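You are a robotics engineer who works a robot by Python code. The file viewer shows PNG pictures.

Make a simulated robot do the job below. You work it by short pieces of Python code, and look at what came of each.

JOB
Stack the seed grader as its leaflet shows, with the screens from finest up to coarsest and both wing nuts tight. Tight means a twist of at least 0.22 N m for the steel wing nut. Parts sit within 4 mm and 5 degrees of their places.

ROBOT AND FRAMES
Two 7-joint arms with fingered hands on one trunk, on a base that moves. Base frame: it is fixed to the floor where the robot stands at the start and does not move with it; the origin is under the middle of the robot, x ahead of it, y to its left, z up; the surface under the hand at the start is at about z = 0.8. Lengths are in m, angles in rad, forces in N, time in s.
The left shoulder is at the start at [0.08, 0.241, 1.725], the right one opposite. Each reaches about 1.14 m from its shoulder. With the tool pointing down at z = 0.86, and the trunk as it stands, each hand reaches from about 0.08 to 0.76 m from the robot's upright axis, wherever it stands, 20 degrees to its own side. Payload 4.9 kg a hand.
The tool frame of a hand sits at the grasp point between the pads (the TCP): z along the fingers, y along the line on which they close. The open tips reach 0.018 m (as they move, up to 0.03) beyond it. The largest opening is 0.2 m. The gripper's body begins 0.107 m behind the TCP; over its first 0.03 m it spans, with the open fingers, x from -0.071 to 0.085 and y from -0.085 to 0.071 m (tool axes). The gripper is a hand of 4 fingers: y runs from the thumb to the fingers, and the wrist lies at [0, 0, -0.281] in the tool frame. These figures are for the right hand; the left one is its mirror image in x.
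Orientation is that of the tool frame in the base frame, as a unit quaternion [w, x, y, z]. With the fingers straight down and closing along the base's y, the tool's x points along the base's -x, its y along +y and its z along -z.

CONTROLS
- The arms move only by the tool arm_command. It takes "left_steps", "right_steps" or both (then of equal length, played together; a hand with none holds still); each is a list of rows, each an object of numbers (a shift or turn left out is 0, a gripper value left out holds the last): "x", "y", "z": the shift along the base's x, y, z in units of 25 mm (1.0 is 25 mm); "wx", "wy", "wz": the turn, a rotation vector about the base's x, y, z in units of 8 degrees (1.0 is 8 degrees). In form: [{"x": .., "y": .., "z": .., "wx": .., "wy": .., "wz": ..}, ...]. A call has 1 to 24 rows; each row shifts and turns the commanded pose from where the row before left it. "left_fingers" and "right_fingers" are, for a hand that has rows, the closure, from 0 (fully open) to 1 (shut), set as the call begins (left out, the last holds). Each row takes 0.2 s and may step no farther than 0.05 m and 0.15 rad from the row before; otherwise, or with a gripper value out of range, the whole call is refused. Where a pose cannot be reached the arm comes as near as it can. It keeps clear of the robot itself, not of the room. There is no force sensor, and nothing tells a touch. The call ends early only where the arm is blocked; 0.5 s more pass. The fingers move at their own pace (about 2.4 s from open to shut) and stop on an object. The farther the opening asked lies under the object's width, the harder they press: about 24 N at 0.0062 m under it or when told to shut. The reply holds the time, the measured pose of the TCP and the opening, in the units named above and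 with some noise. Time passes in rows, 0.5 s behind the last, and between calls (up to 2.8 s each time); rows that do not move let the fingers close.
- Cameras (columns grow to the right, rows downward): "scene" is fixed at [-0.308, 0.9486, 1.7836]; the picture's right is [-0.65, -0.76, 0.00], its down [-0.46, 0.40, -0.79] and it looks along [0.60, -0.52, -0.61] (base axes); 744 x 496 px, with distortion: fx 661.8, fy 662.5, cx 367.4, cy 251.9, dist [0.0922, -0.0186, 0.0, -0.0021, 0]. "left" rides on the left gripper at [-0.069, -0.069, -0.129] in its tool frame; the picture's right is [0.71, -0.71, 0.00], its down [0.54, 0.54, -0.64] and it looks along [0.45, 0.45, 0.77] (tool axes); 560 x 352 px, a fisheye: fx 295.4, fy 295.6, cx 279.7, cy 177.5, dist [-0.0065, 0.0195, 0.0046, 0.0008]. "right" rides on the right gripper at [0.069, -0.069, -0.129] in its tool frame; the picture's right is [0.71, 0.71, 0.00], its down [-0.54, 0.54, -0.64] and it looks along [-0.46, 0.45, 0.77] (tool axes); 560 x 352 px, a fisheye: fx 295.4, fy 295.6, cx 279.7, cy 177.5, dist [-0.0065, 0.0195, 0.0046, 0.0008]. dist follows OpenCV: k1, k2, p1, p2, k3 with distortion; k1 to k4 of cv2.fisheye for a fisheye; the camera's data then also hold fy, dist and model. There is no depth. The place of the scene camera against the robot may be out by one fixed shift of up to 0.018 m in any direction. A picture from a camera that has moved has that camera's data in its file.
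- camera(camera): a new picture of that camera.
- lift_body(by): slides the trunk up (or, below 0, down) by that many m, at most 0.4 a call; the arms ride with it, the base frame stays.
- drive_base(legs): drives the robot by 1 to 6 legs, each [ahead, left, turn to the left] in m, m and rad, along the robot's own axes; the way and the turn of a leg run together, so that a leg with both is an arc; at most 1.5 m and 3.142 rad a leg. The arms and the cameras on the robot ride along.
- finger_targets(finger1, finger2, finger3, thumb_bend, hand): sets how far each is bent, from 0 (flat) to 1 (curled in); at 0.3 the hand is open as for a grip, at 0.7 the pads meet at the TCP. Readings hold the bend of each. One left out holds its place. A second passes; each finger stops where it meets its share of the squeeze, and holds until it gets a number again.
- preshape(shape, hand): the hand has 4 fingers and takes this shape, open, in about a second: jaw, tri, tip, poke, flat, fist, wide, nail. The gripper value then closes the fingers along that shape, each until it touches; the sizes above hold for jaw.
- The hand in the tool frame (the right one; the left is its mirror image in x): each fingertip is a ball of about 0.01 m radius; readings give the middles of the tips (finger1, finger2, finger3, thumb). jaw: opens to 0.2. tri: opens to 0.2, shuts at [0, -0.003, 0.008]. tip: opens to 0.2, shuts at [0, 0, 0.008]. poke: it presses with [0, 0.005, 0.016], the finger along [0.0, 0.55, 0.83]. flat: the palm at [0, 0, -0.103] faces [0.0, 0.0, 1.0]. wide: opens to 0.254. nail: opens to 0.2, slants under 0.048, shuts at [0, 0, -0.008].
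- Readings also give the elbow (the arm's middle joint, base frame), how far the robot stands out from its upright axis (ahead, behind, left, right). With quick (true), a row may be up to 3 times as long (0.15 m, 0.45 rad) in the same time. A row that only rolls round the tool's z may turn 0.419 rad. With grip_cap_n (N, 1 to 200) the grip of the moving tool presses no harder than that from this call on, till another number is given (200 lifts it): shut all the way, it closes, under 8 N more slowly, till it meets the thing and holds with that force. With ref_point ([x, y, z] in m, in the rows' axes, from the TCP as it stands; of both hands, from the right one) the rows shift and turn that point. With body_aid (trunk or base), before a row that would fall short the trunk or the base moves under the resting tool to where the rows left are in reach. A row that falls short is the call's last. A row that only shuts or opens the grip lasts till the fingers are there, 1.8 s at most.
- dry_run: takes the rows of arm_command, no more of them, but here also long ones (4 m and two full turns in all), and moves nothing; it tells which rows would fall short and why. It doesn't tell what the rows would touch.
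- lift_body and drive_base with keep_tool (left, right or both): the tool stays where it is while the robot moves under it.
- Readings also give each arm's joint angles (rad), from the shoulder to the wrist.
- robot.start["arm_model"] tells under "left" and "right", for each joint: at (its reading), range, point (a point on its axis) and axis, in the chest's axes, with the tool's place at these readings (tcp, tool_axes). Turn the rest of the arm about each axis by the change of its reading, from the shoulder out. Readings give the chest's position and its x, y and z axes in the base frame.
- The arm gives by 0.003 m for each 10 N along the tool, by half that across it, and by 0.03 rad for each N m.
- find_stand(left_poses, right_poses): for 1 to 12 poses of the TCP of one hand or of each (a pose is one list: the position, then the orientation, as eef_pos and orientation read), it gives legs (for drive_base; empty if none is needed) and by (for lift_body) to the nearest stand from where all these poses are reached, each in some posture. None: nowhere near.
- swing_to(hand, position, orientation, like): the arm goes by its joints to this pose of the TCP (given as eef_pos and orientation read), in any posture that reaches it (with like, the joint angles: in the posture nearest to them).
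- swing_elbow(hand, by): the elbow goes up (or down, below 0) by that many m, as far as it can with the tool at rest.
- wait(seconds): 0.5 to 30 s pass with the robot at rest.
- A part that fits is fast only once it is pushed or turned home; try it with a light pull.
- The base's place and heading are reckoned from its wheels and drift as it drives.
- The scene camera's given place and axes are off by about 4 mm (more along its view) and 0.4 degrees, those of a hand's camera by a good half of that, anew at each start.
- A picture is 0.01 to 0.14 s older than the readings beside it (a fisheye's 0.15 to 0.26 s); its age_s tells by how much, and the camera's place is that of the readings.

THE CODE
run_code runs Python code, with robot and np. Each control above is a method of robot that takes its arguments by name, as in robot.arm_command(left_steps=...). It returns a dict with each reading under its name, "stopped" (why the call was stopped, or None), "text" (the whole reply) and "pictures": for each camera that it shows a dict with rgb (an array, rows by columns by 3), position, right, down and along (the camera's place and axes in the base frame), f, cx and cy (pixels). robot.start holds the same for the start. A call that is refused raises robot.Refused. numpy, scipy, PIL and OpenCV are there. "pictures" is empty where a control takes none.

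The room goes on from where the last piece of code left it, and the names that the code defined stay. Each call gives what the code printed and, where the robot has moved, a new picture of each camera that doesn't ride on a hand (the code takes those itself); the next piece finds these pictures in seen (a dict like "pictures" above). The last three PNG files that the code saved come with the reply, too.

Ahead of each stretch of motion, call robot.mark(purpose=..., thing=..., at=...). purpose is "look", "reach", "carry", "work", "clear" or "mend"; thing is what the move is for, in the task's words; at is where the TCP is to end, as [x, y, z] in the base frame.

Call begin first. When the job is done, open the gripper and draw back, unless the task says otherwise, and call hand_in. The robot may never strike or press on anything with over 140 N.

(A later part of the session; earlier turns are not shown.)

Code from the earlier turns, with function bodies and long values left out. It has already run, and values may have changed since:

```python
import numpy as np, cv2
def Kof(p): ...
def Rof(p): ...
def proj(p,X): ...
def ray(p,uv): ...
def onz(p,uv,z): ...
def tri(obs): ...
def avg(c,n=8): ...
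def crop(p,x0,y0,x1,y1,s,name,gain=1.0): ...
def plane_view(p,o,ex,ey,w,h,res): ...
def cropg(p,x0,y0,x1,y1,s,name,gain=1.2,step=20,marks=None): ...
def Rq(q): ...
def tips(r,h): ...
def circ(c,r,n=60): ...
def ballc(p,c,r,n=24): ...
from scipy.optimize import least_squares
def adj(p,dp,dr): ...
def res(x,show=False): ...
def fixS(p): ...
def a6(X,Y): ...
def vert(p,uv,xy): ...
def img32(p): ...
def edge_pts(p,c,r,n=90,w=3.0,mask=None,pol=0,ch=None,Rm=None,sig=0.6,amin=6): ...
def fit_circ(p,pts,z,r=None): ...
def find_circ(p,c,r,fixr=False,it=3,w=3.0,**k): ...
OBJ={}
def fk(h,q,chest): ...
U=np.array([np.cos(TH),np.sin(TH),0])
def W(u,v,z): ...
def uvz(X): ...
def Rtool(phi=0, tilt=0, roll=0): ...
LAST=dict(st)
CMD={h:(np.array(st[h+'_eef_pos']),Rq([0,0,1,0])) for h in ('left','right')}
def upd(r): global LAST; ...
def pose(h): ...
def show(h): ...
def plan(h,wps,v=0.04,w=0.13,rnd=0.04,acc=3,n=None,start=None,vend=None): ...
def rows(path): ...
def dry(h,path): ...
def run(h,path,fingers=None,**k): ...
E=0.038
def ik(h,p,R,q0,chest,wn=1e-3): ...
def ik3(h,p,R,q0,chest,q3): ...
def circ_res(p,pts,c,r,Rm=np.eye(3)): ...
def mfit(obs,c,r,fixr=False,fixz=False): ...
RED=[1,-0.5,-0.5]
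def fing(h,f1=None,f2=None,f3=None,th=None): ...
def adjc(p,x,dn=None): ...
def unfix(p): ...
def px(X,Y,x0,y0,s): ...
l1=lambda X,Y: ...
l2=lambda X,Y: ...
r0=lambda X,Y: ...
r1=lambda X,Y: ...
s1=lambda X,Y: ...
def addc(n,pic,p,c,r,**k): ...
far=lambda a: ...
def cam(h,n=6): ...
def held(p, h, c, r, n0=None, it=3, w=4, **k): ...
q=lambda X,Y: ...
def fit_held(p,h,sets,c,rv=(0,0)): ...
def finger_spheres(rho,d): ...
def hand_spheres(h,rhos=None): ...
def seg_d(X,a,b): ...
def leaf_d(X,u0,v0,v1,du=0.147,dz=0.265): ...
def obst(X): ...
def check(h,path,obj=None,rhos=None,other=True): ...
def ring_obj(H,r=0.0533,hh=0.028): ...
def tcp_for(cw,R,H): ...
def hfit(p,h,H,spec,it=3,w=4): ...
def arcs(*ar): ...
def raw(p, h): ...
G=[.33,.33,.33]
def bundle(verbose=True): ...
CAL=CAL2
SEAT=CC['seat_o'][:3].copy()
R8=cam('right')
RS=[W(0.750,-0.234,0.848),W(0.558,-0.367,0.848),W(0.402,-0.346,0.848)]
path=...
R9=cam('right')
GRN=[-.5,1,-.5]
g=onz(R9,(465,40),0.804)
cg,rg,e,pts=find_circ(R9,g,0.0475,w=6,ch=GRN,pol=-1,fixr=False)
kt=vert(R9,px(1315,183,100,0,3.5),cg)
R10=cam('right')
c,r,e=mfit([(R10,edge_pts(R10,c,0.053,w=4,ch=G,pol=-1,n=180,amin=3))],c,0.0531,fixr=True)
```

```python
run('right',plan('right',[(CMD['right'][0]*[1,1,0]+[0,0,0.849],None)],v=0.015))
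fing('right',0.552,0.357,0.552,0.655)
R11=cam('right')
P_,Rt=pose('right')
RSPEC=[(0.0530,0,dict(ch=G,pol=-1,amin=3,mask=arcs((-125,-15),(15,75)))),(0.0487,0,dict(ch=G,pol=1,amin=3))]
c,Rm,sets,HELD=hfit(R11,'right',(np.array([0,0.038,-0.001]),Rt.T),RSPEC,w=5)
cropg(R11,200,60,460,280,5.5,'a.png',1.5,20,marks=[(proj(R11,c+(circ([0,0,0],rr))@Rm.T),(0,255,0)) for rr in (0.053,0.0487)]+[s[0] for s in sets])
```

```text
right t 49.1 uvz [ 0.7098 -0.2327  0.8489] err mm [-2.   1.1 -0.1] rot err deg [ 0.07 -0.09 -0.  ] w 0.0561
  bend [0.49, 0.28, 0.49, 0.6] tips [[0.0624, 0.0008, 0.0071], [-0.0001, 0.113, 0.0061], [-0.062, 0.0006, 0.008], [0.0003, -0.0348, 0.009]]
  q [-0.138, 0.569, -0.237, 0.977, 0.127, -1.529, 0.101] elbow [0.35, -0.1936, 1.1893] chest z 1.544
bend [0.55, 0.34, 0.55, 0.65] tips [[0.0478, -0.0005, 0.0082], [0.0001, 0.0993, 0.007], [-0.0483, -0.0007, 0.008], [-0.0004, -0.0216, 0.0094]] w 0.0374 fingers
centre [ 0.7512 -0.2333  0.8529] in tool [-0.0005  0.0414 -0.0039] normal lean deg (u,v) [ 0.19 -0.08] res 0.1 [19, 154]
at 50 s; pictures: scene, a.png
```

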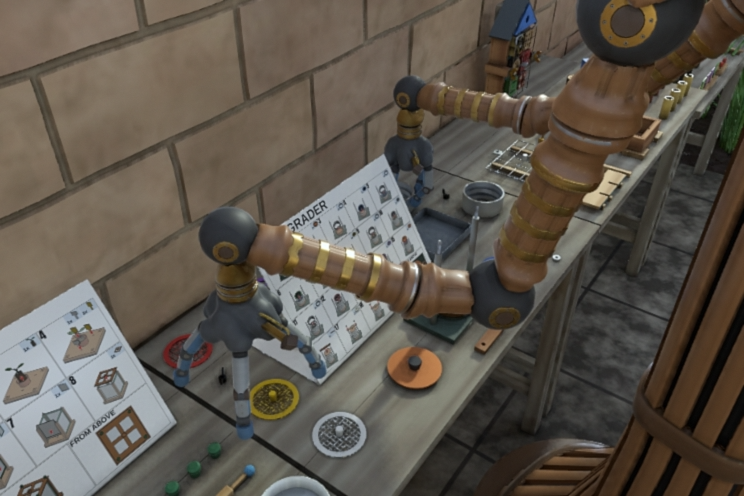

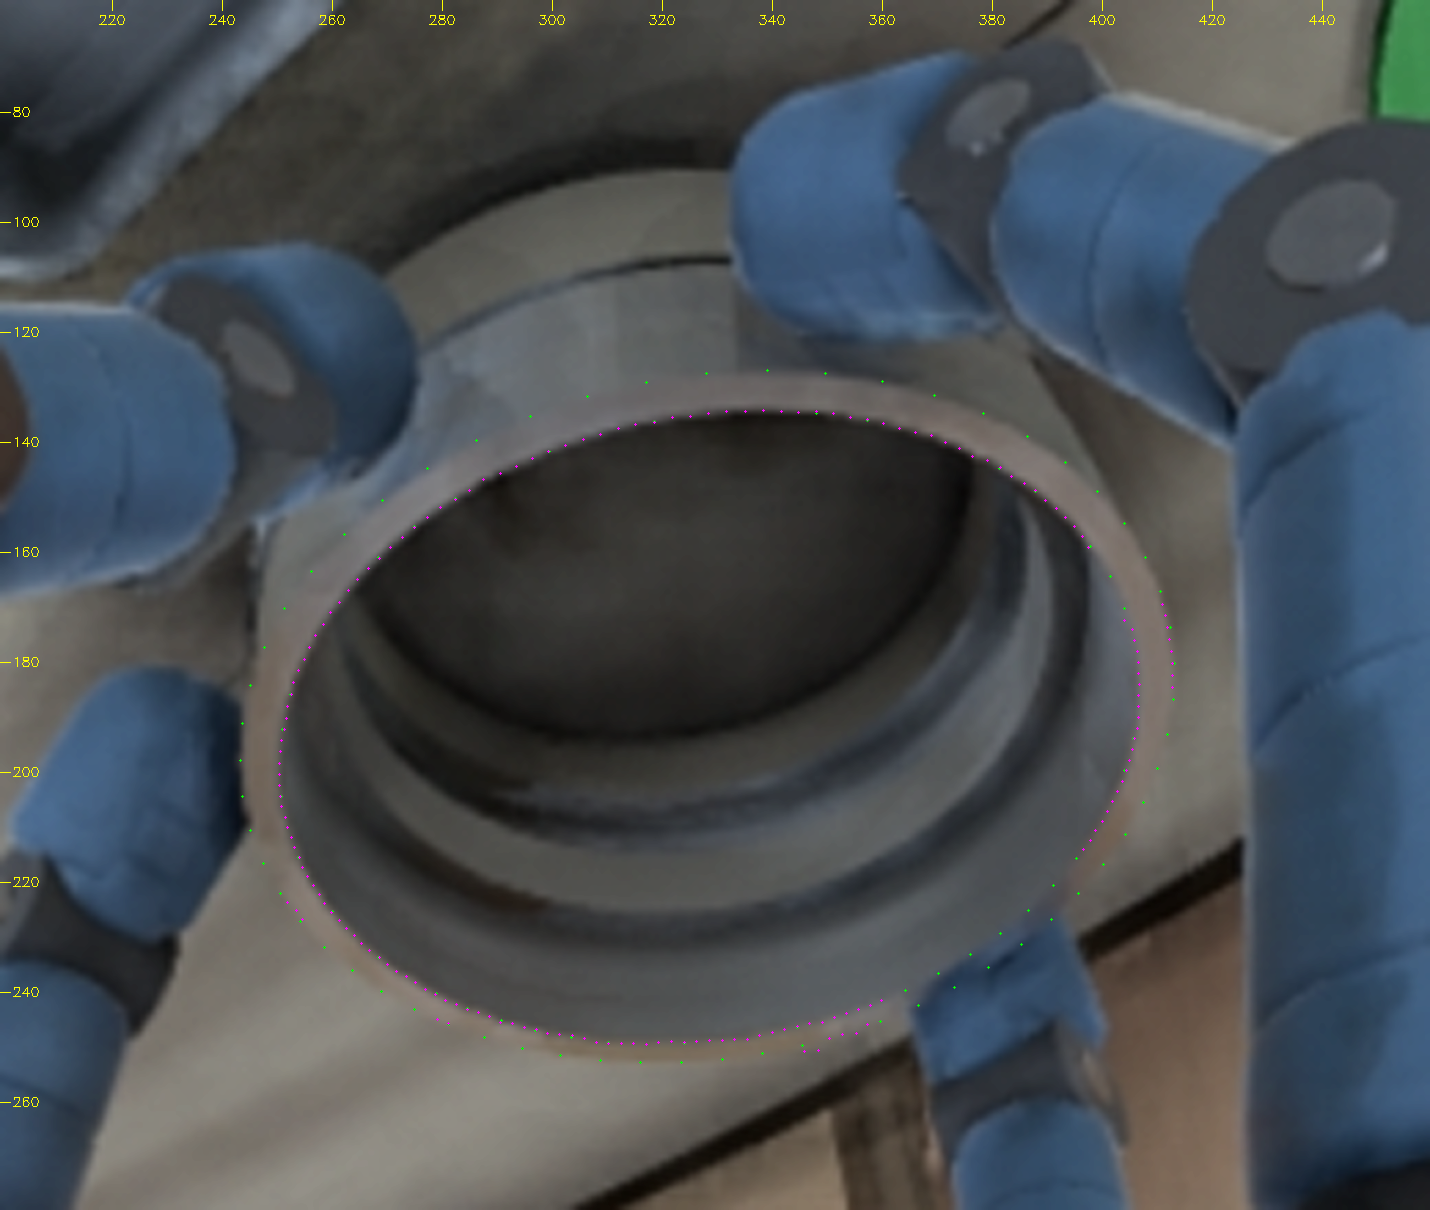

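```python
robot.mark(purpose='carry',thing='ring',at=list(W(0.388,0.020,0.862)))
p0=CMD['right'][0]
run('right',plan('right',[(p0+[0,0,0.03],None),(p0+W(-0.04,0,0.055),None)],v=0.02,rnd=0.02))
R12=cam('right')
c,Rm,sets,HELD=hfit(R12,'right',HELD,RSPEC,w=4)
cropg(R12,100,0,520,320,3.5,'a.png',1.4,40,marks=[(proj(R12,c+(circ([0,0,0],rr))@Rm.T),(0,255,0)) for rr in (0.053,0.0487)]+[s[0] for s in sets])
```

```text
right t 51.8 uvz [ 0.6699 -0.2327  0.9037] err mm [-1.9  1.1 -0.3] rot err deg [-0.02 -0.16 -0.08] w 0.0373
  bend [0.55, 0.34, 0.55, 0.65] tips [[0.0469, 0.0005, 0.0088], [0.0004, 0.0987, 0.0077], [-0.0488, 0.0016, 0.0088], [0.0005, -0.0212, 0.0079]]
  q [-0.106, 0.452, -0.241, 1.295, 0.105, -1.731, 0.105] elbow [0.3106, -0.208, 1.158] chest z 1.544
centre [ 0.7102 -0.2327  0.9059] in tool [ 0.0001  0.0403 -0.0021] normal lean deg (u,v) [-0.1   0.13] res 0.15 [43, 81]
at 52 s; pictures: scene, a.png
```

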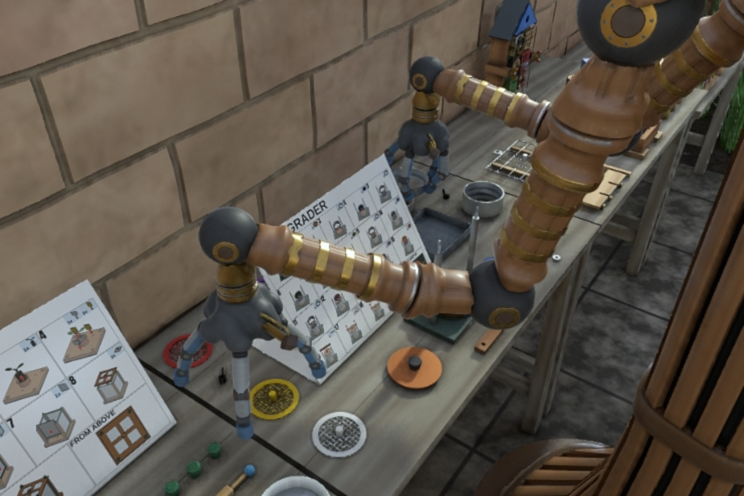

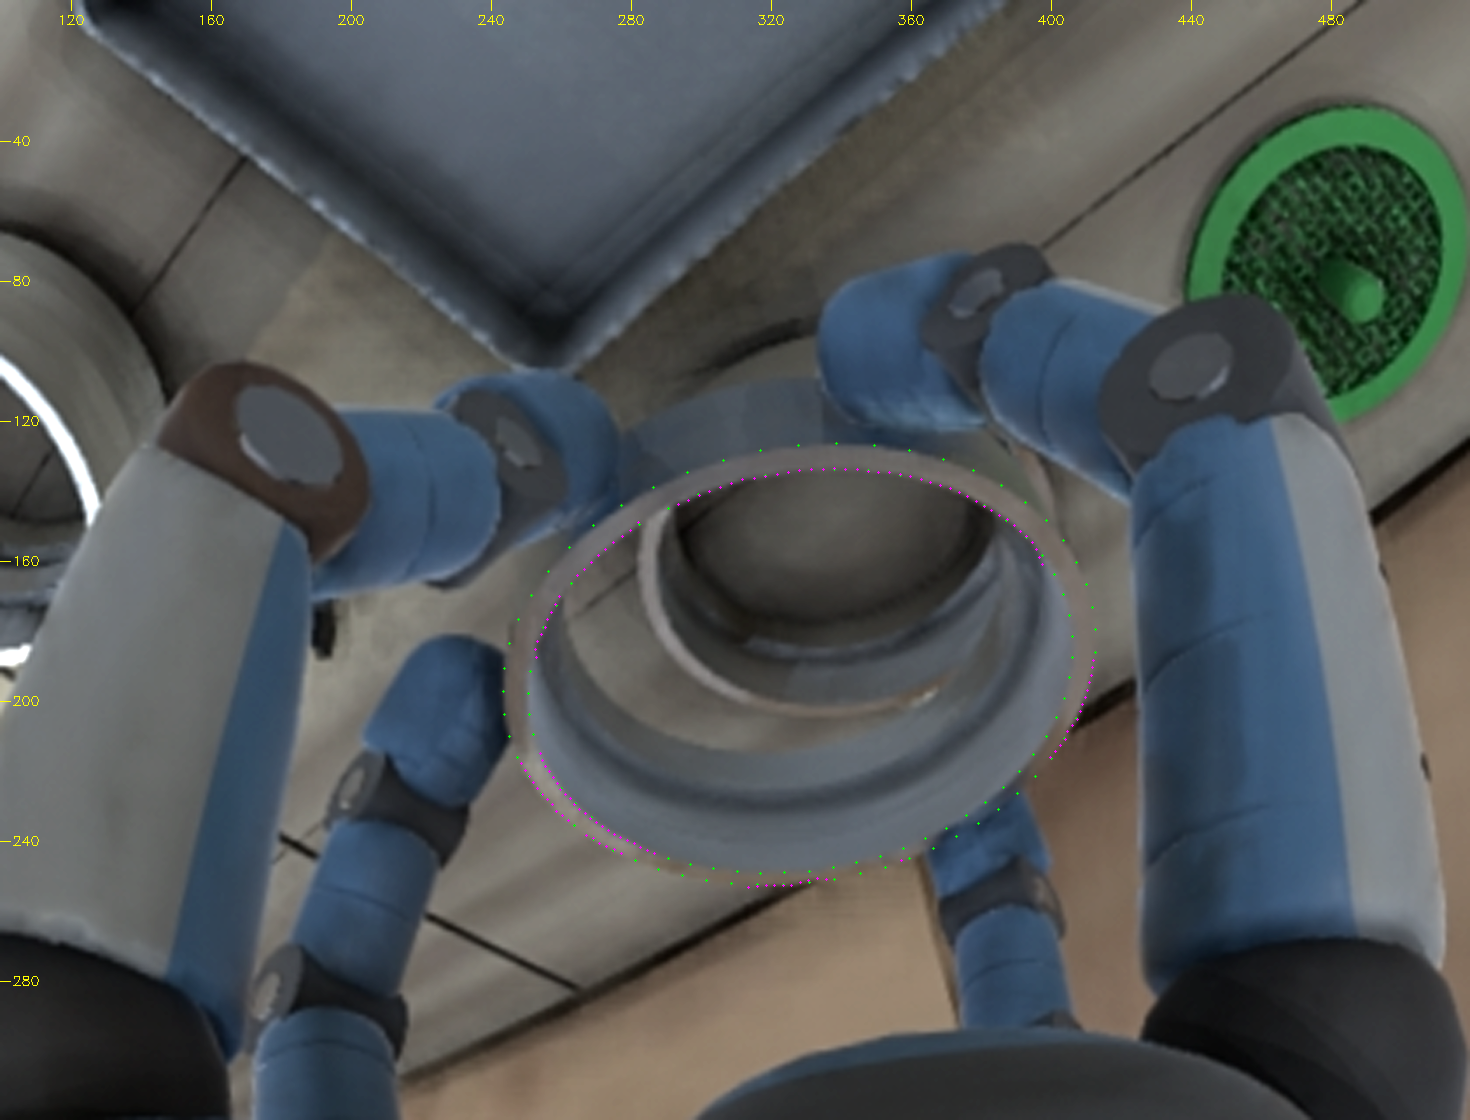

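```python
AX=W(0.4272,0.0202,0)
R0t=Rtool()
def at_stack(z,R,H): return tcp_for(AX+[0,0,z],R,H)
tg=at_stack(0.884,R0t,HELD); print(uvz(tg))
wp=[(W(0.36,-0.225,0.91),None),(W(0.27,-0.11,0.91),None),(W(0.28,0.02,0.90),None),(tg,R0t)]
path=plan('right',wp,v=0.038,rnd=0.06)
check('right',path,ring_obj(HELD)); dry('right',path);
```

```text
[0.38691572 0.02013577 0.88192743]
clear: {'hand-postA': (9, 21), 'hand-postB': (9, 21), 'obj-postA': (14, 21), 'obj-postB': (14, 21)} rows 21 q4 min 1.31 q6 -1.91..-1.74 q7 0.02..0.70
21 rows: every row is in reach
right fingertips at the last pose, as now bent (base frame): [[0.361, 0.156, 0.874], [0.467, 0.133, 0.874], [0.383, 0.063, 0.874], [0.351, 0.105, 0.875]]
at 52 s; pictures: scene
```

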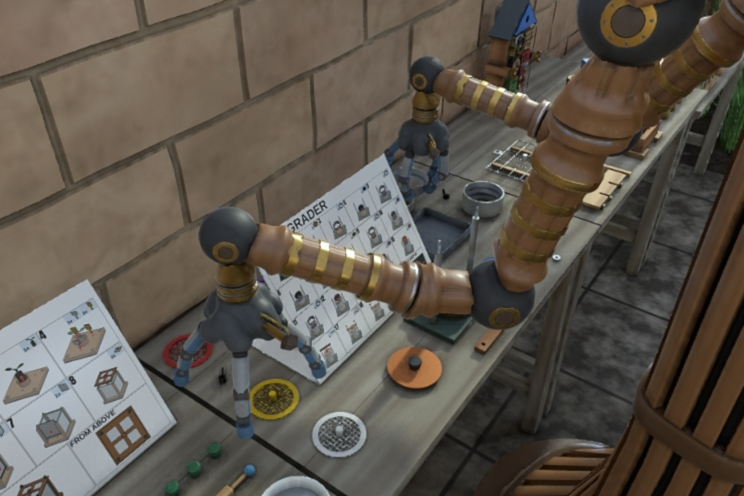

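```python
run('right',path)
R13=cam('right')
c,Rm,sets,HELD=hfit(R13,'right',HELD,RSPEC,w=3)
cropg(R13,200,60,460,280,5.5,'a.png',1.5,20,marks=[(proj(R13,c+(circ([0,0,0],rr))@Rm.T),(0,255,0)) for rr in (0.053,0.0487)]+[proj(R13,circ(AX+[0,0,0.842],rr)) for rr in (0.053,0.0487)])
```

```text
right t 56.5 uvz [0.3849 0.0201 0.8823] err mm [-2.   0.   0.4] rot err deg [-0.07  0.09  0.09] w 0.0373
  bend [0.55, 0.34, 0.55, 0.65] tips [[0.0469, 0.0005, 0.0088], [0.0004, 0.0987, 0.0077], [-0.0488, 0.0016, 0.0088], [0.0005, -0.0212, 0.0079]]
  q [-0.108, 0.007, -0.773, 1.833, 0.003, -1.836, 0.648] elbow [0.112, -0.2086, 1.094] chest z 1.5427
centre [0.4262 0.0205 0.8855] in tool [ 0.0003  0.0413 -0.0033] normal lean deg (u,v) [0.41 0.32] res 0.1 [58, 153]
at 56 s; pictures: scene, a.png
```

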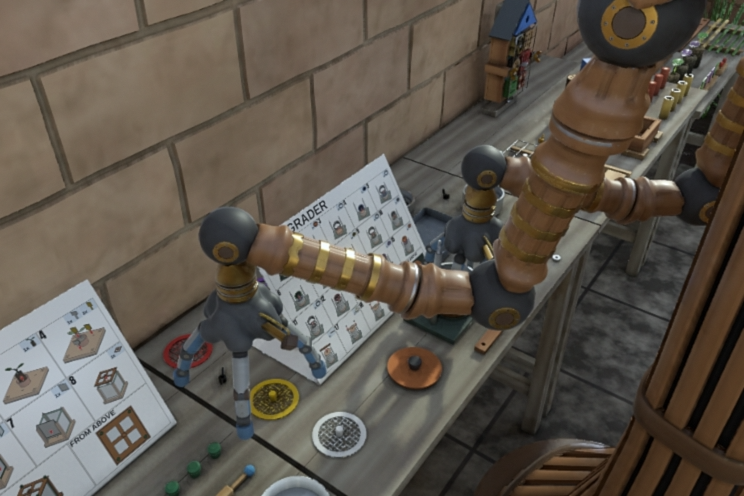

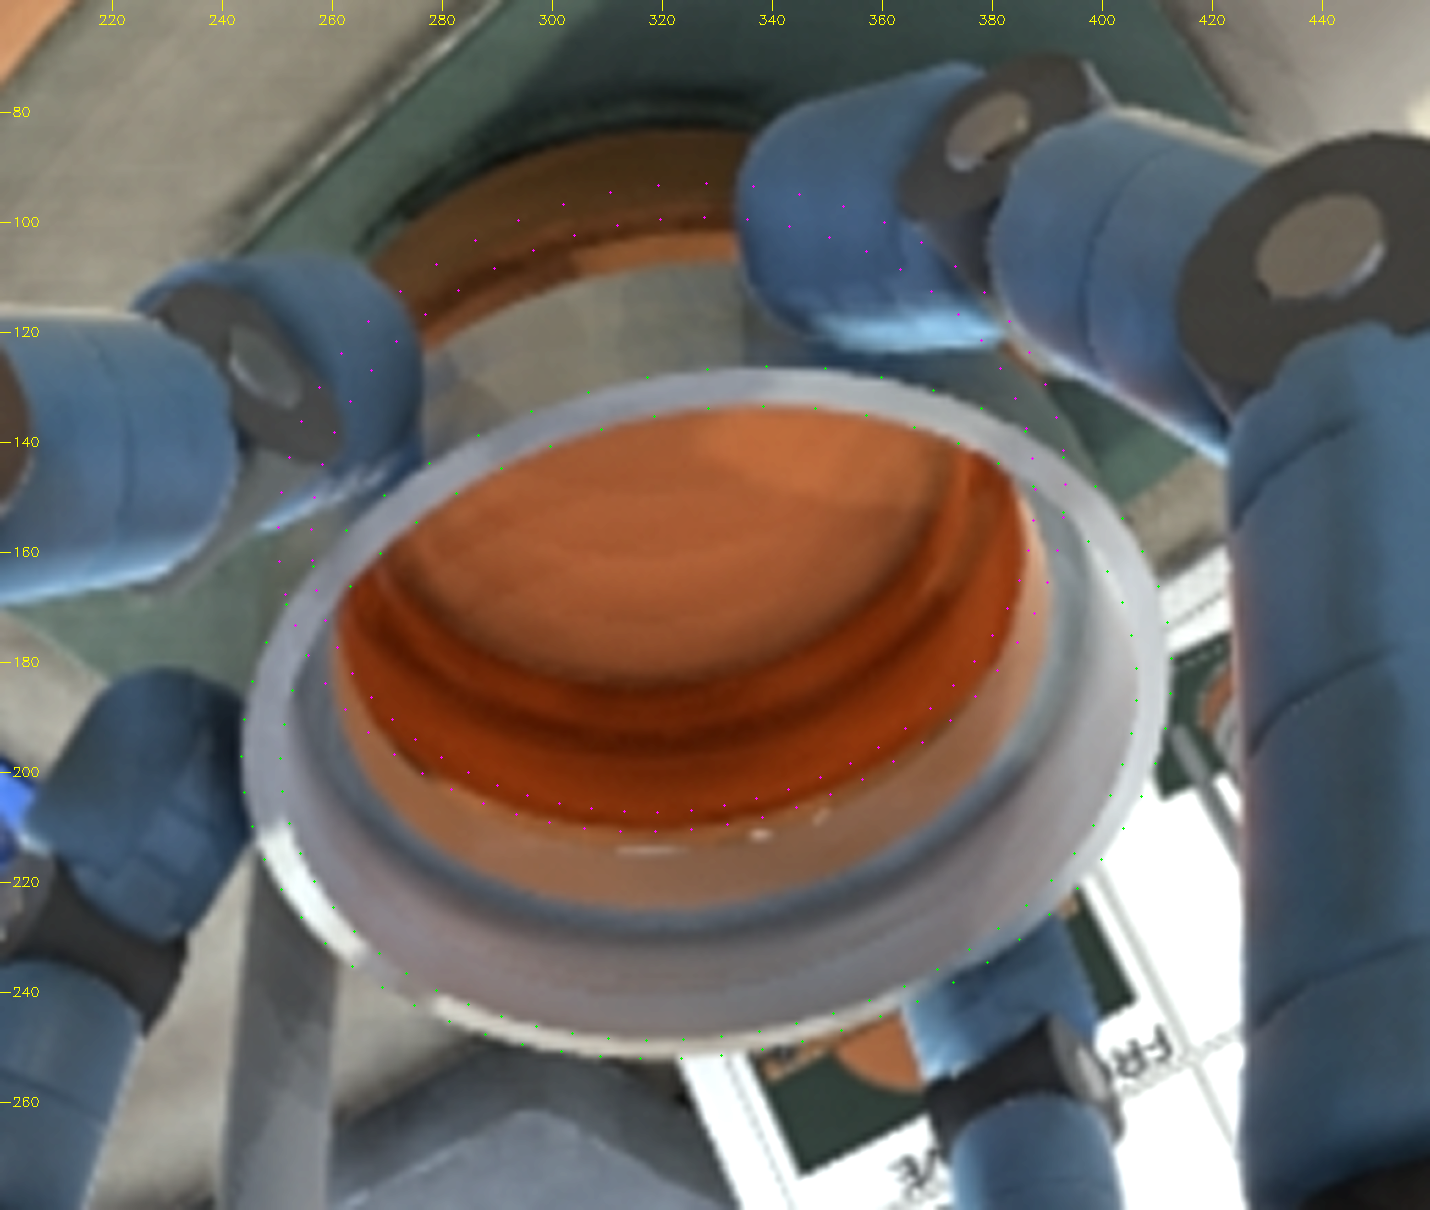

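```python
def prof(p,c,r,dz,w=3,**k):
    x=np.array([r,dz])
    for i in range(3):
        pts=edge_pts(p,c+[0,0,x[1]],x[0],w=w if i==0 else 2,n=180,**k)
        so=least_squares(lambda y:np.r_[circ_res(p,pts,c+[0,0,y[1]],y[0]),(y-[r,dz])/0.01],x,loss='cauchy',f_scale=.3,x_scale=.01); x=so.x
    print(x.round(4),len(pts),np.median(np.abs(so.fun)).round(2)); return x,pts
def tfit(p,c,spec,it=3,w=4,zs=None):
    c=np.array(c,float); c0=c.copy()
    for i in range(it):
        sets=[(edge_pts(p,c+[0,0,dz],r,w=w if i==0 else 2,n=180,**k),r,dz) for r,dz,k in spec]; sets=[s for s in sets if len(s[0])]
        so=least_squares(lambda x:np.concatenate([circ_res(p,pts,x+[0,0,dz],r) for pts,r,dz in sets]+[[(x[2]-c0[2])/(zs or 1)*0.3]]),c,loss='cauchy',f_scale=.3,x_scale=.01); c=so.x
    J=so.jac; sd=np.sqrt(np.diag(np.linalg.inv(J.T@J)))*0.5
    print('target',uvz(c).round(4),'res',np.median(np.abs(so.fun)).round(2),[len(s[0]) for s in sets],'sd mm',(sd*1000).round(1)); return c,sets
c8,_,_=mfit([(R8,edge_pts(R8,AX+[0,0,0.8438],0.0526,w=2,n=180,ch=RED,pol=-1))],AX+[0,0,0.8438],0.0530,fixr=True); print(uvz(c8))
x1,p1=prof(R8,c8,0.0487,0,ch=[0,1,0],pol=1,mask=arcs((-180,-110),(-30,180)))
x2,p2=prof(R8,c8,0.053,-0.0225,ch=RED,pol=-1,mask=arcs((-180,-140),(140,180)))
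x3,p3=prof(R8,c8,0.043,-0.026,w=4,ch=[0,1,0],pol=-1,mask=arcs((-60,60)))
c13,sets=tfit(R13,c8+[0,0,0.002],[(x1[0],x1[1],dict(ch=[1,0,0],pol=-1,mask=arcs((135,162)))),(x2[0],x2[1],dict(ch=RED,pol=-1,mask=arcs((135,180)))),(x3[0],x3[1],dict(ch=[0,1,0],pol=-1,mask=arcs((-110,30))))])
cropg(R13,230,70,430,230,7,'a.png',1.5,20,marks=[s[0] for s in sets]+[(proj(R13,circ(c13,0.053)),(0,255,0))])
cropg(R8,290,90,430,220,8,'b.png',1.5,20,marks=[p1,p2,p3])
```

```text
[0.42896199 0.01955151 0.84224059]
[0.0488 0.0002] 107 0.19
[ 0.0534 -0.0213] 37 0.1
[ 0.0409 -0.0252] 44 0.19
target [0.4284 0.0199 0.8439] res 0.12 [10, 20, 11] sd mm [0.3 0.3 0.6]
at 56 s; pictures: a.png, b.png
```

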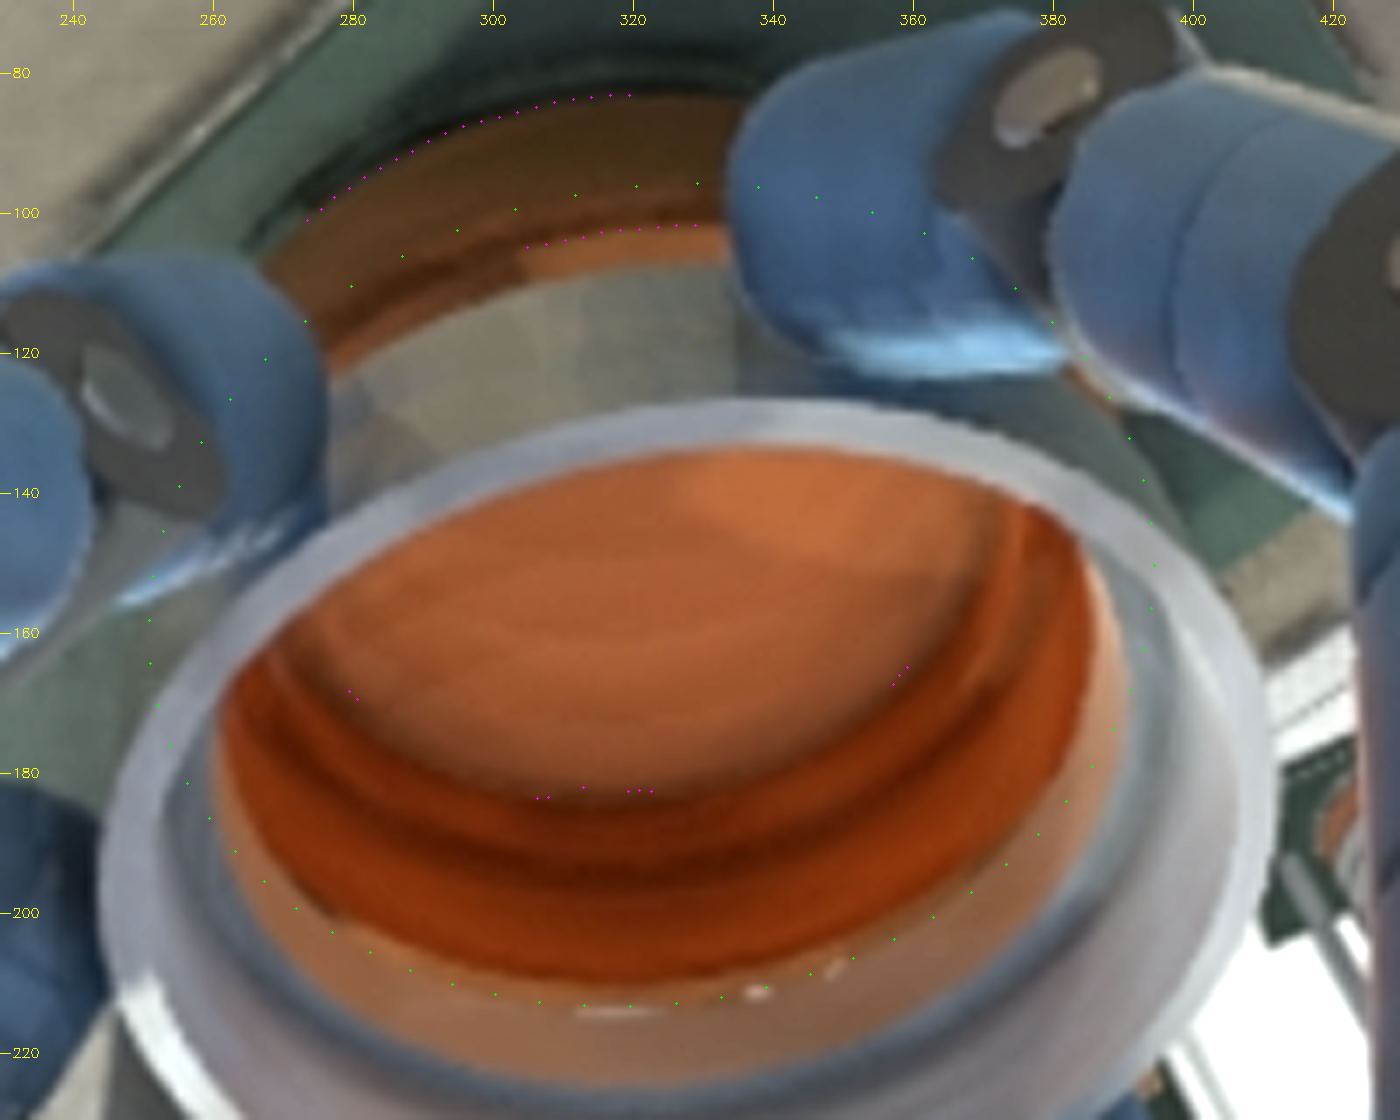

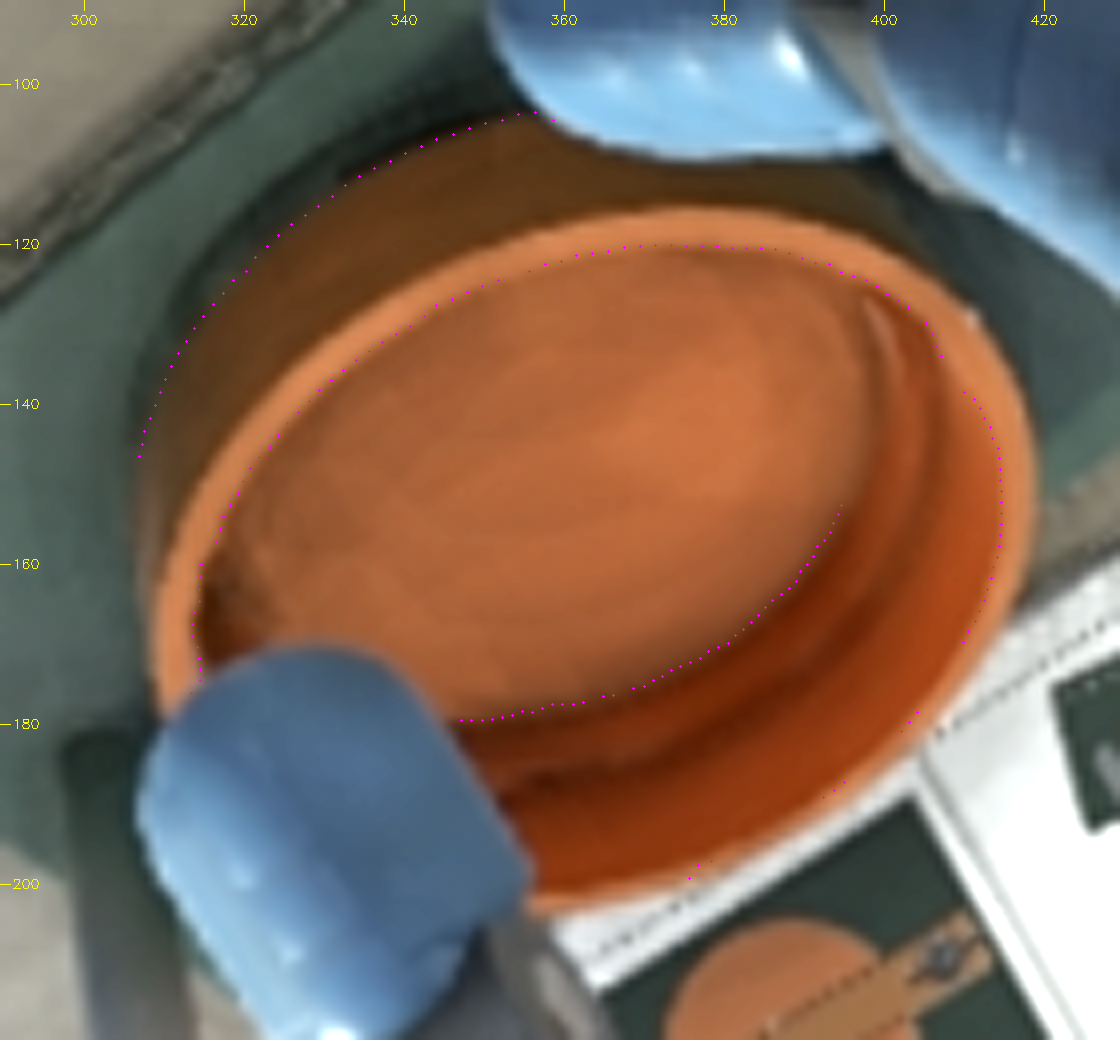

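```python
p0=CMD['right'][0]
run('right',plan('right',[(p0+W(0.002,-0.0004,-0.006),None),(p0+W(0.002,-0.0004,-0.0205),None)],v=0.007,rnd=0.005,acc=2))
R14=cam('right')
c,Rm,sets,H_=hfit(R14,'right',HELD,RSPEC,w=4)
c14,sets=tfit(R14,c13,[(x2[0],x2[1],dict(ch=RED,pol=-1,mask=arcs((140,175)))),(x3[0],x3[1],dict(ch=[0,1,0],pol=-1,amin=3,mask=arcs((-110,30))))],zs=0.002)
cropg(R14,200,60,460,280,5.5,'a.png',1.5,20,marks=[s[0] for s in sets])
```

```text
right t 57.8 uvz [0.3892 0.0197 0.8633] err mm [0.3 0.  1.9] rot err deg [-0.04 -0.32  0.09] w 0.0373
  bend [0.55, 0.34, 0.55, 0.65] tips [[0.0468, 0.0021, 0.0085], [-0.001, 0.0997, 0.0076], [-0.0488, 0.0016, 0.0088], [0.0005, -0.0212, 0.0079]]
  q [-0.106, -0.002, -0.768, 1.789, -0.003, -1.784, 0.641] elbow [0.1063, -0.2088, 1.0968] chest z 1.5435
centre [0.4294 0.0199 0.8669] in tool [ 0.0001  0.0402 -0.0033] normal lean deg (u,v) [-0.06 -0.08] res 0.1 [57, 146]
target [0.4281 0.0194 0.845 ] res 0.27 [18, 60] sd mm [0.2 0.2 0.4]
at 58 s; pictures: scene, a.png
```

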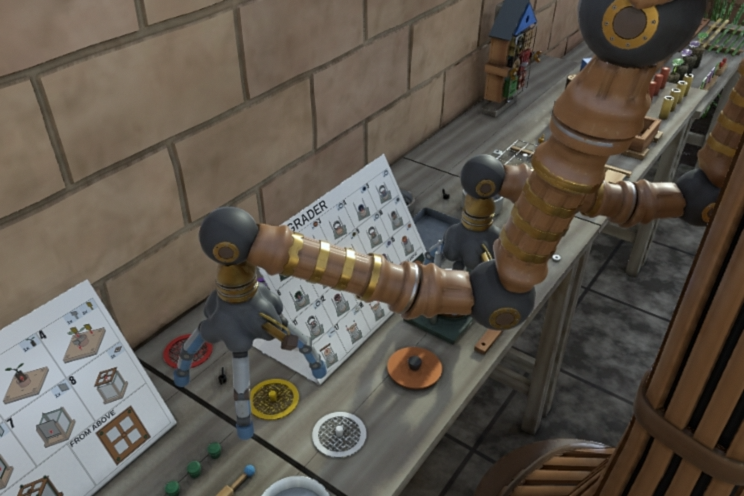

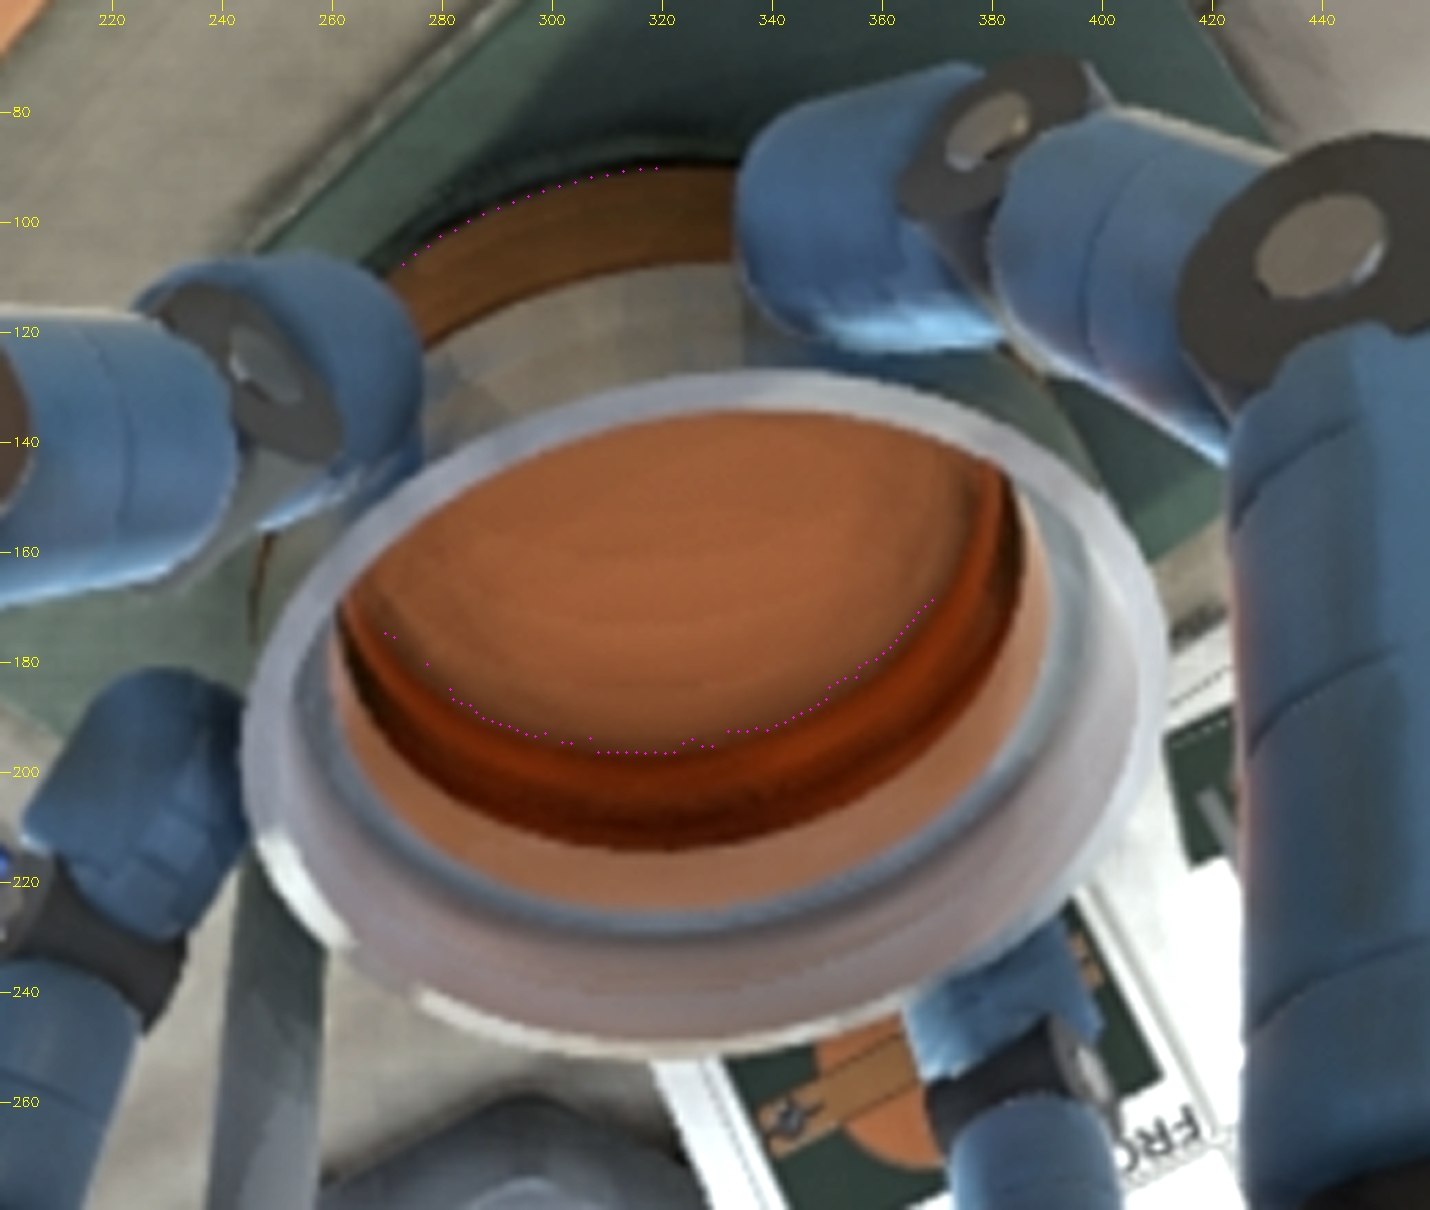

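```python
xc=CAL['R']
Tc=dict(R14); Rn=np.array([[.7071,.7071,0],[-.5417,.5417,-.6428],[-.4545,.4545,.766]]); Tc['position']=np.array([.069,-.069,-.129]); Tc['right'],Tc['down'],Tc['along']=Rn; Tc=adjc(Tc,xc)
def on_plane(p,uv,ax,val):
    d=ray(p,uv)[0]; return p['position']+d*(val-p['position'][ax])/d[ax]
f35=lambda X,Y:px(X,Y,100,0,3.5); f25=lambda X,Y:px(X,Y,0,0,2.5)
for w in (0.011,0.014):
    print('w',w)
    for b,mid,dis in [(0.3,f25(237,208),f25(292,70)),(0.6,f35(192,377),f35(440,383)),(0.65,f35(290,433),f35(517,443)),(0.7,f35(385,497),f35(585,497))]:
        print(' thumb',b,on_plane(Tc,mid,0,w).round(4),on_plane(Tc,dis,0,w).round(4))
    for b,mid,dis in [(0.3,f25(1215,222),f25(1138,87)),(0.5,f35(1265,333),f35(1046,238)),(0.56,f35(1182,365),f35(964,290)),(0.63,f35(1066,429),f35(860,372))]:
        print(' f1',b,on_plane(Tc,mid,1,-w).round(4),on_plane(Tc,dis,1,-w).round(4))
    print(' f2 .69',on_plane(Tc,f35(942,918),0,w).round(4),on_plane(Tc,f35(826,687),0,w).round(4))
```

```text
w 0.011
 thumb 0.3 [ 0.011  -0.0923 -0.055 ] [ 0.011  -0.1061 -0.018 ]
 thumb 0.6 [ 0.011  -0.0724 -0.0462] [ 0.011  -0.0478 -0.0152]
 thumb 0.65 [ 0.011  -0.0614 -0.0439] [ 0.011  -0.0351 -0.0148]
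 thumb 0.7 [ 0.011  -0.0496 -0.0429] [ 0.011  -0.0232 -0.0145]
 f1 0.3 [ 0.0929 -0.011  -0.0582] [ 0.1045 -0.011  -0.0213]
 f1 0.5 [ 0.0859 -0.011  -0.0535] [ 0.0772 -0.011  -0.0145]
 f1 0.56 [ 0.0781 -0.011  -0.05  ] [ 0.0651 -0.011  -0.0121]
 f1 0.63 [ 0.0655 -0.011  -0.0473] [ 0.0482 -0.011  -0.0122]
 f2 .69 [ 0.011   0.0508 -0.0461] [ 0.011   0.0289 -0.0121]
w 0.014
 thumb 0.3 [ 0.014  -0.0912 -0.0589] [ 0.014  -0.1043 -0.0239]
 thumb 0.6 [ 0.014  -0.0724 -0.0506] [ 0.014  -0.0491 -0.0212]
 thumb 0.65 [ 0.014  -0.0619 -0.0484] [ 0.014  -0.037  -0.0208]
 thumb 0.7 [ 0.014  -0.0508 -0.0475] [ 0.014  -0.0257 -0.0206]
 f1 0.3 [ 0.0917 -0.014  -0.0616] [ 0.1027 -0.014  -0.0266]
 f1 0.5 [ 0.085  -0.014  -0.0572] [ 0.0767 -0.014  -0.0201]
 f1 0.56 [ 0.0776 -0.014  -0.0539] [ 0.0652 -0.014  -0.0178]
 f1 0.63 [ 0.0656 -0.014  -0.0513] [ 0.0491 -0.014  -0.0179]
 f2 .69 [ 0.014   0.0443 -0.0505] [ 0.014   0.0236 -0.0183]
at 58 s; pictures: none, as the robot has not moved
```

```python
def finger_spheres(rho,d):
    mid=np.interp(rho,[0.01,0.0225,0.035,0.045,0.06,0.11,0.146],[0.050,0.061,0.072,0.078,0.0855,0.092,0.11]); pts=[]
    dis=rho+np.interp(rho,[0.01,0.06,0.11],[0.016,0.017,-0.005])
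    J=[(0.055,-0.113),(mid,np.interp(rho,[0.01,0.11],[-0.045,-0.058])),(dis,-0.017),(rho,0.008)]
    for (a,b),rr in zip(zip(J[:-1],J[1:]),((0.014,0.014),(0.014,0.012),(0.012,0.0102))):
        for k in np.linspace(0,1,6): pts.append(np.r_[d*(a[0]+k*(b[0]-a[0])),a[1]+k*(b[1]-a[1]),rr[0]+k*(rr[1]-rr[0])])
    return pts
RIM=[0.8445,0.8665]
BL=W(0.396,-0.1525,0.804)
RT=Rtool(0,22)
robot.mark(purpose='clear',thing='ring',at=list(W(0.29,0.0,0.905)))
fing('right',0.505,0.29,0.505,0.61)
robot.mark(purpose='reach',thing='blue screen',at=list(BL+[0,0,0.018]))
path=plan('right',[(W(0.387,0.02,0.897),None),(W(0.27,0.01,0.905),Rtool(0,5)),(W(0.275,-0.12,0.90),Rtool(0,14)),(BL+W(-0.015,0,0.075),RT)],v=0.034,rnd=0.045)
check('right',path,rhos=[0.059,0.112,0.059,0.033])
```

```text
bend [0.5, 0.29, 0.5, 0.61] tips [[0.0602, -0.0003, 0.0087], [0.0, 0.1124, 0.0066], [-0.0599, -0.0003, 0.0082], [0.0005, -0.0306, 0.0071]] w 0.0529 fingers
clear: {'hand-postA': (8, 1), 'hand-postB': (8, 1), 'hand-leaflet': (30, 1)} rows 14 q4 min 1.80 q6 -1.86..-1.28 q7 -0.10..0.64
at 59 s; pictures: scene
```

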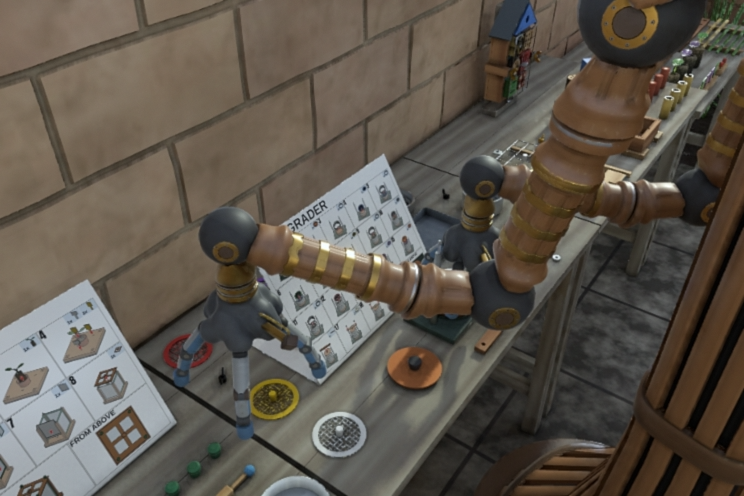

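```python
path=plan('right',[(W(0.387,0.02,0.91),None),(W(0.27,0.01,0.91),Rtool(0,5)),(W(0.275,-0.12,0.90),Rtool(0,14)),(BL+W(-0.015,0,0.075),RT)],v=0.034,rnd=0.045)
check('right',path)
run('right',path)
R15=cam('right')
BLU=[-.7,-.3,1]
cb,rb,e,pts=find_circ(R15,BL,0.0475,w=6,ch=BLU,pol=-1); print(uvz(cb),rb,e,len(pts))
cropg(R15,100,0,520,320,3.5,'a.png',1.3,40,marks=[pts])
```

```text
clear: {'hand-postA': (8, 1), 'hand-postB': (8, 1), 'hand-leaflet': (30, 1)} rows 15 q4 min 1.80 q6 -1.90..-1.28 q7 -0.10..0.64
right t 62.5 uvz [ 0.3786 -0.1522  0.8799] err mm [-2.4  0.3  0.9] rot err deg [-0.31  0.46 -0.07] w 0.0531
  bend [0.5, 0.28, 0.5, 0.61] tips [[0.0602, -0.0003, 0.0087], [0.0001, 0.112, 0.0072], [-0.0599, -0.0003, 0.0082], [0.0005, -0.0306, 0.0071]]
  q [-0.188, -0.442, -0.276, 2.147, -0.192, -1.346, 0.192] elbow [-0.0734, -0.2597, 1.1238] chest z 1.5426
[ 0.39861077 -0.1594976   0.804     ] 0.04690029170418239 0.00010714524342511286 74
at 62 s; pictures: scene, a.png
```

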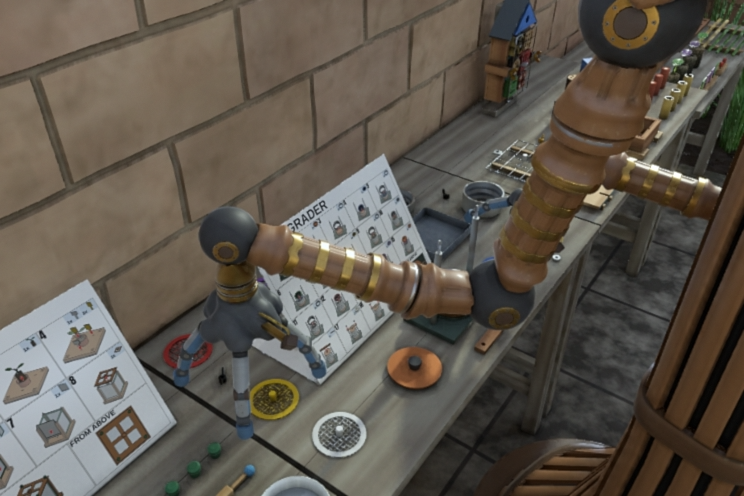

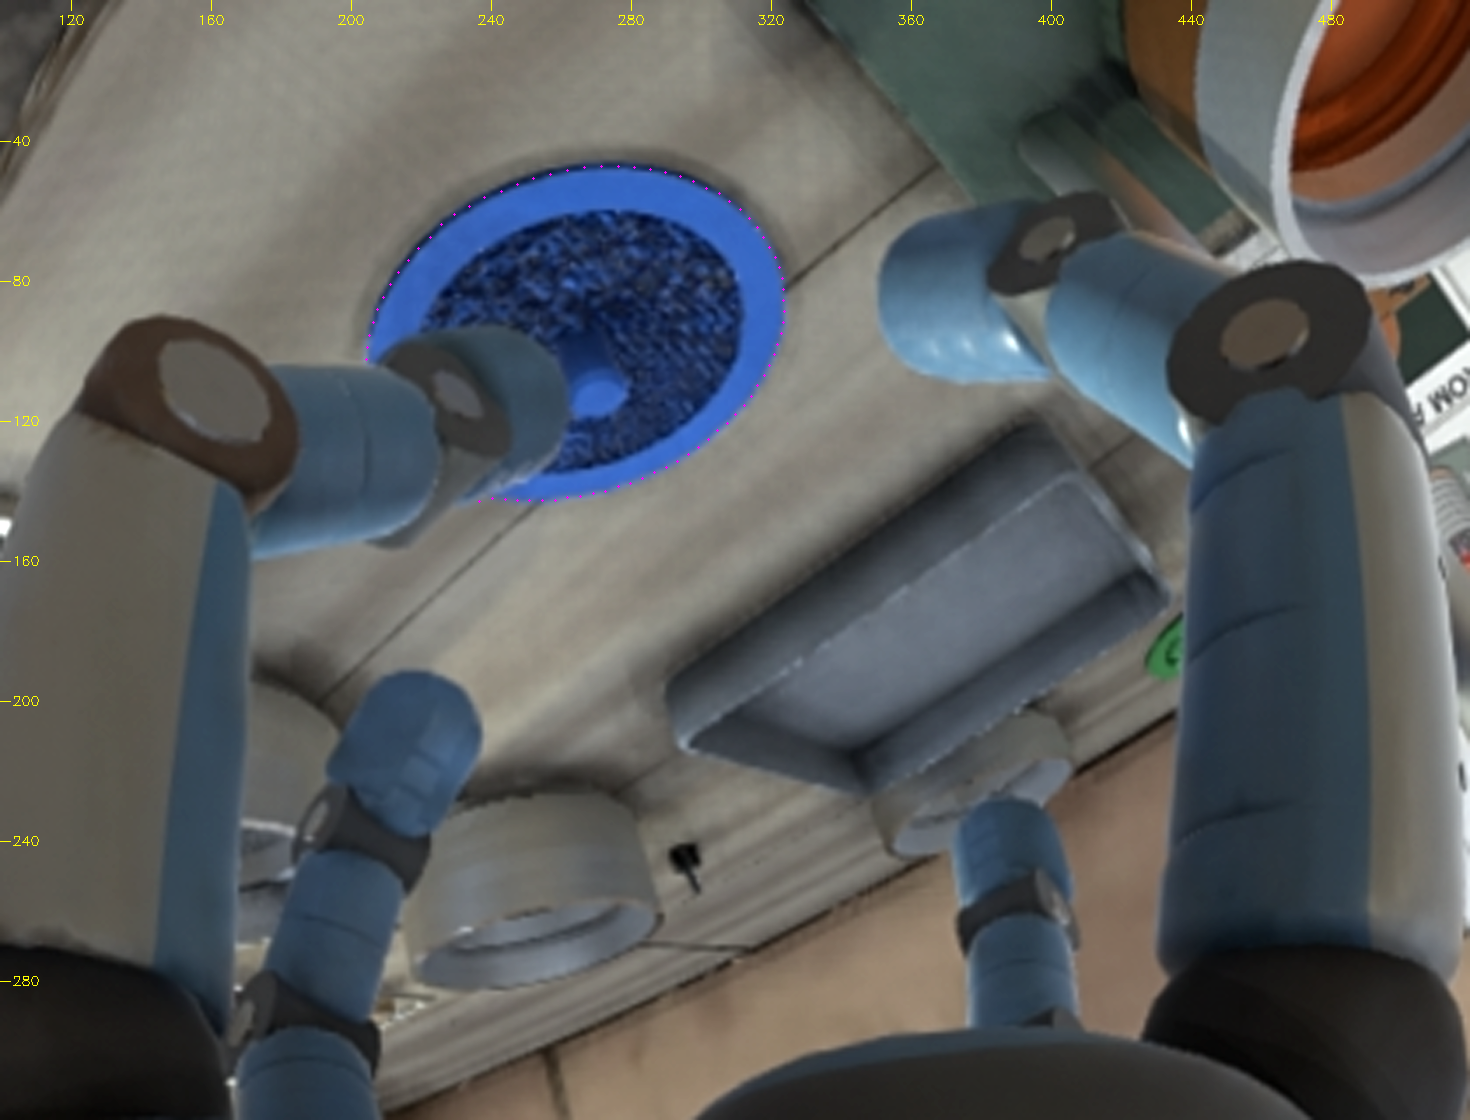

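```python
c,r,e=mfit([(R15,pts)],cb,0.0475,fixr=True); print(uvz(c),e); BL=c
print('knob top',uvz(vert(R15,f35(596,397),c)))
fing('right',0.61,0.28,0.61,1.0)
p0=CMD['right'][0]
run('right',plan('right',[(np.r_[(BL-0.006*U)[:2],0.852],RT)],n=5))
R16=cam('right')
cropg(R16,100,0,520,320,3.5,'a.png',1.3,40,marks=[ballc(R16,t,0.01) for t in tips(LAST,'right')])
print(uvz(tips(LAST,'right')).round(4))
```

```text
[ 0.40036104 -0.16047026  0.80177511] 0.10430268721671697
knob top [ 0.40021652 -0.1607205   0.81636933]
bend [0.61, 0.28, 0.61, 0.96] tips [[0.033, 0.0008, 0.008], [0.0001, 0.112, 0.0072], [-0.0332, 0.0004, 0.0079], [-0.0001, 0.0286, -0.0362]] w 0.0478 fingers
right t 65.3 uvz [ 0.3926 -0.1598  0.8537] err mm [-1.7  0.6  1.7] rot err deg [-0.31  0.46 -0.07] w 0.0589
  bend [0.61, 0.28, 0.61, 1.0] tips [[0.0325, -0.0001, 0.0073], [0.0001, 0.112, 0.0072], [-0.0332, 0.0004, 0.0079], [-0.0003, 0.0351, -0.0478]]
  q [-0.18, -0.415, -0.257, 2.066, -0.171, -1.29, 0.18] elbow [-0.0647, -0.2575, 1.1163] chest z 1.5426
[[ 0.3953 -0.1274  0.8467]
 [ 0.4995 -0.1597  0.8881]
 [ 0.3959 -0.1931  0.8467]
 [ 0.4077 -0.1599  0.9111]]
at 65 s; pictures: scene, a.png
```

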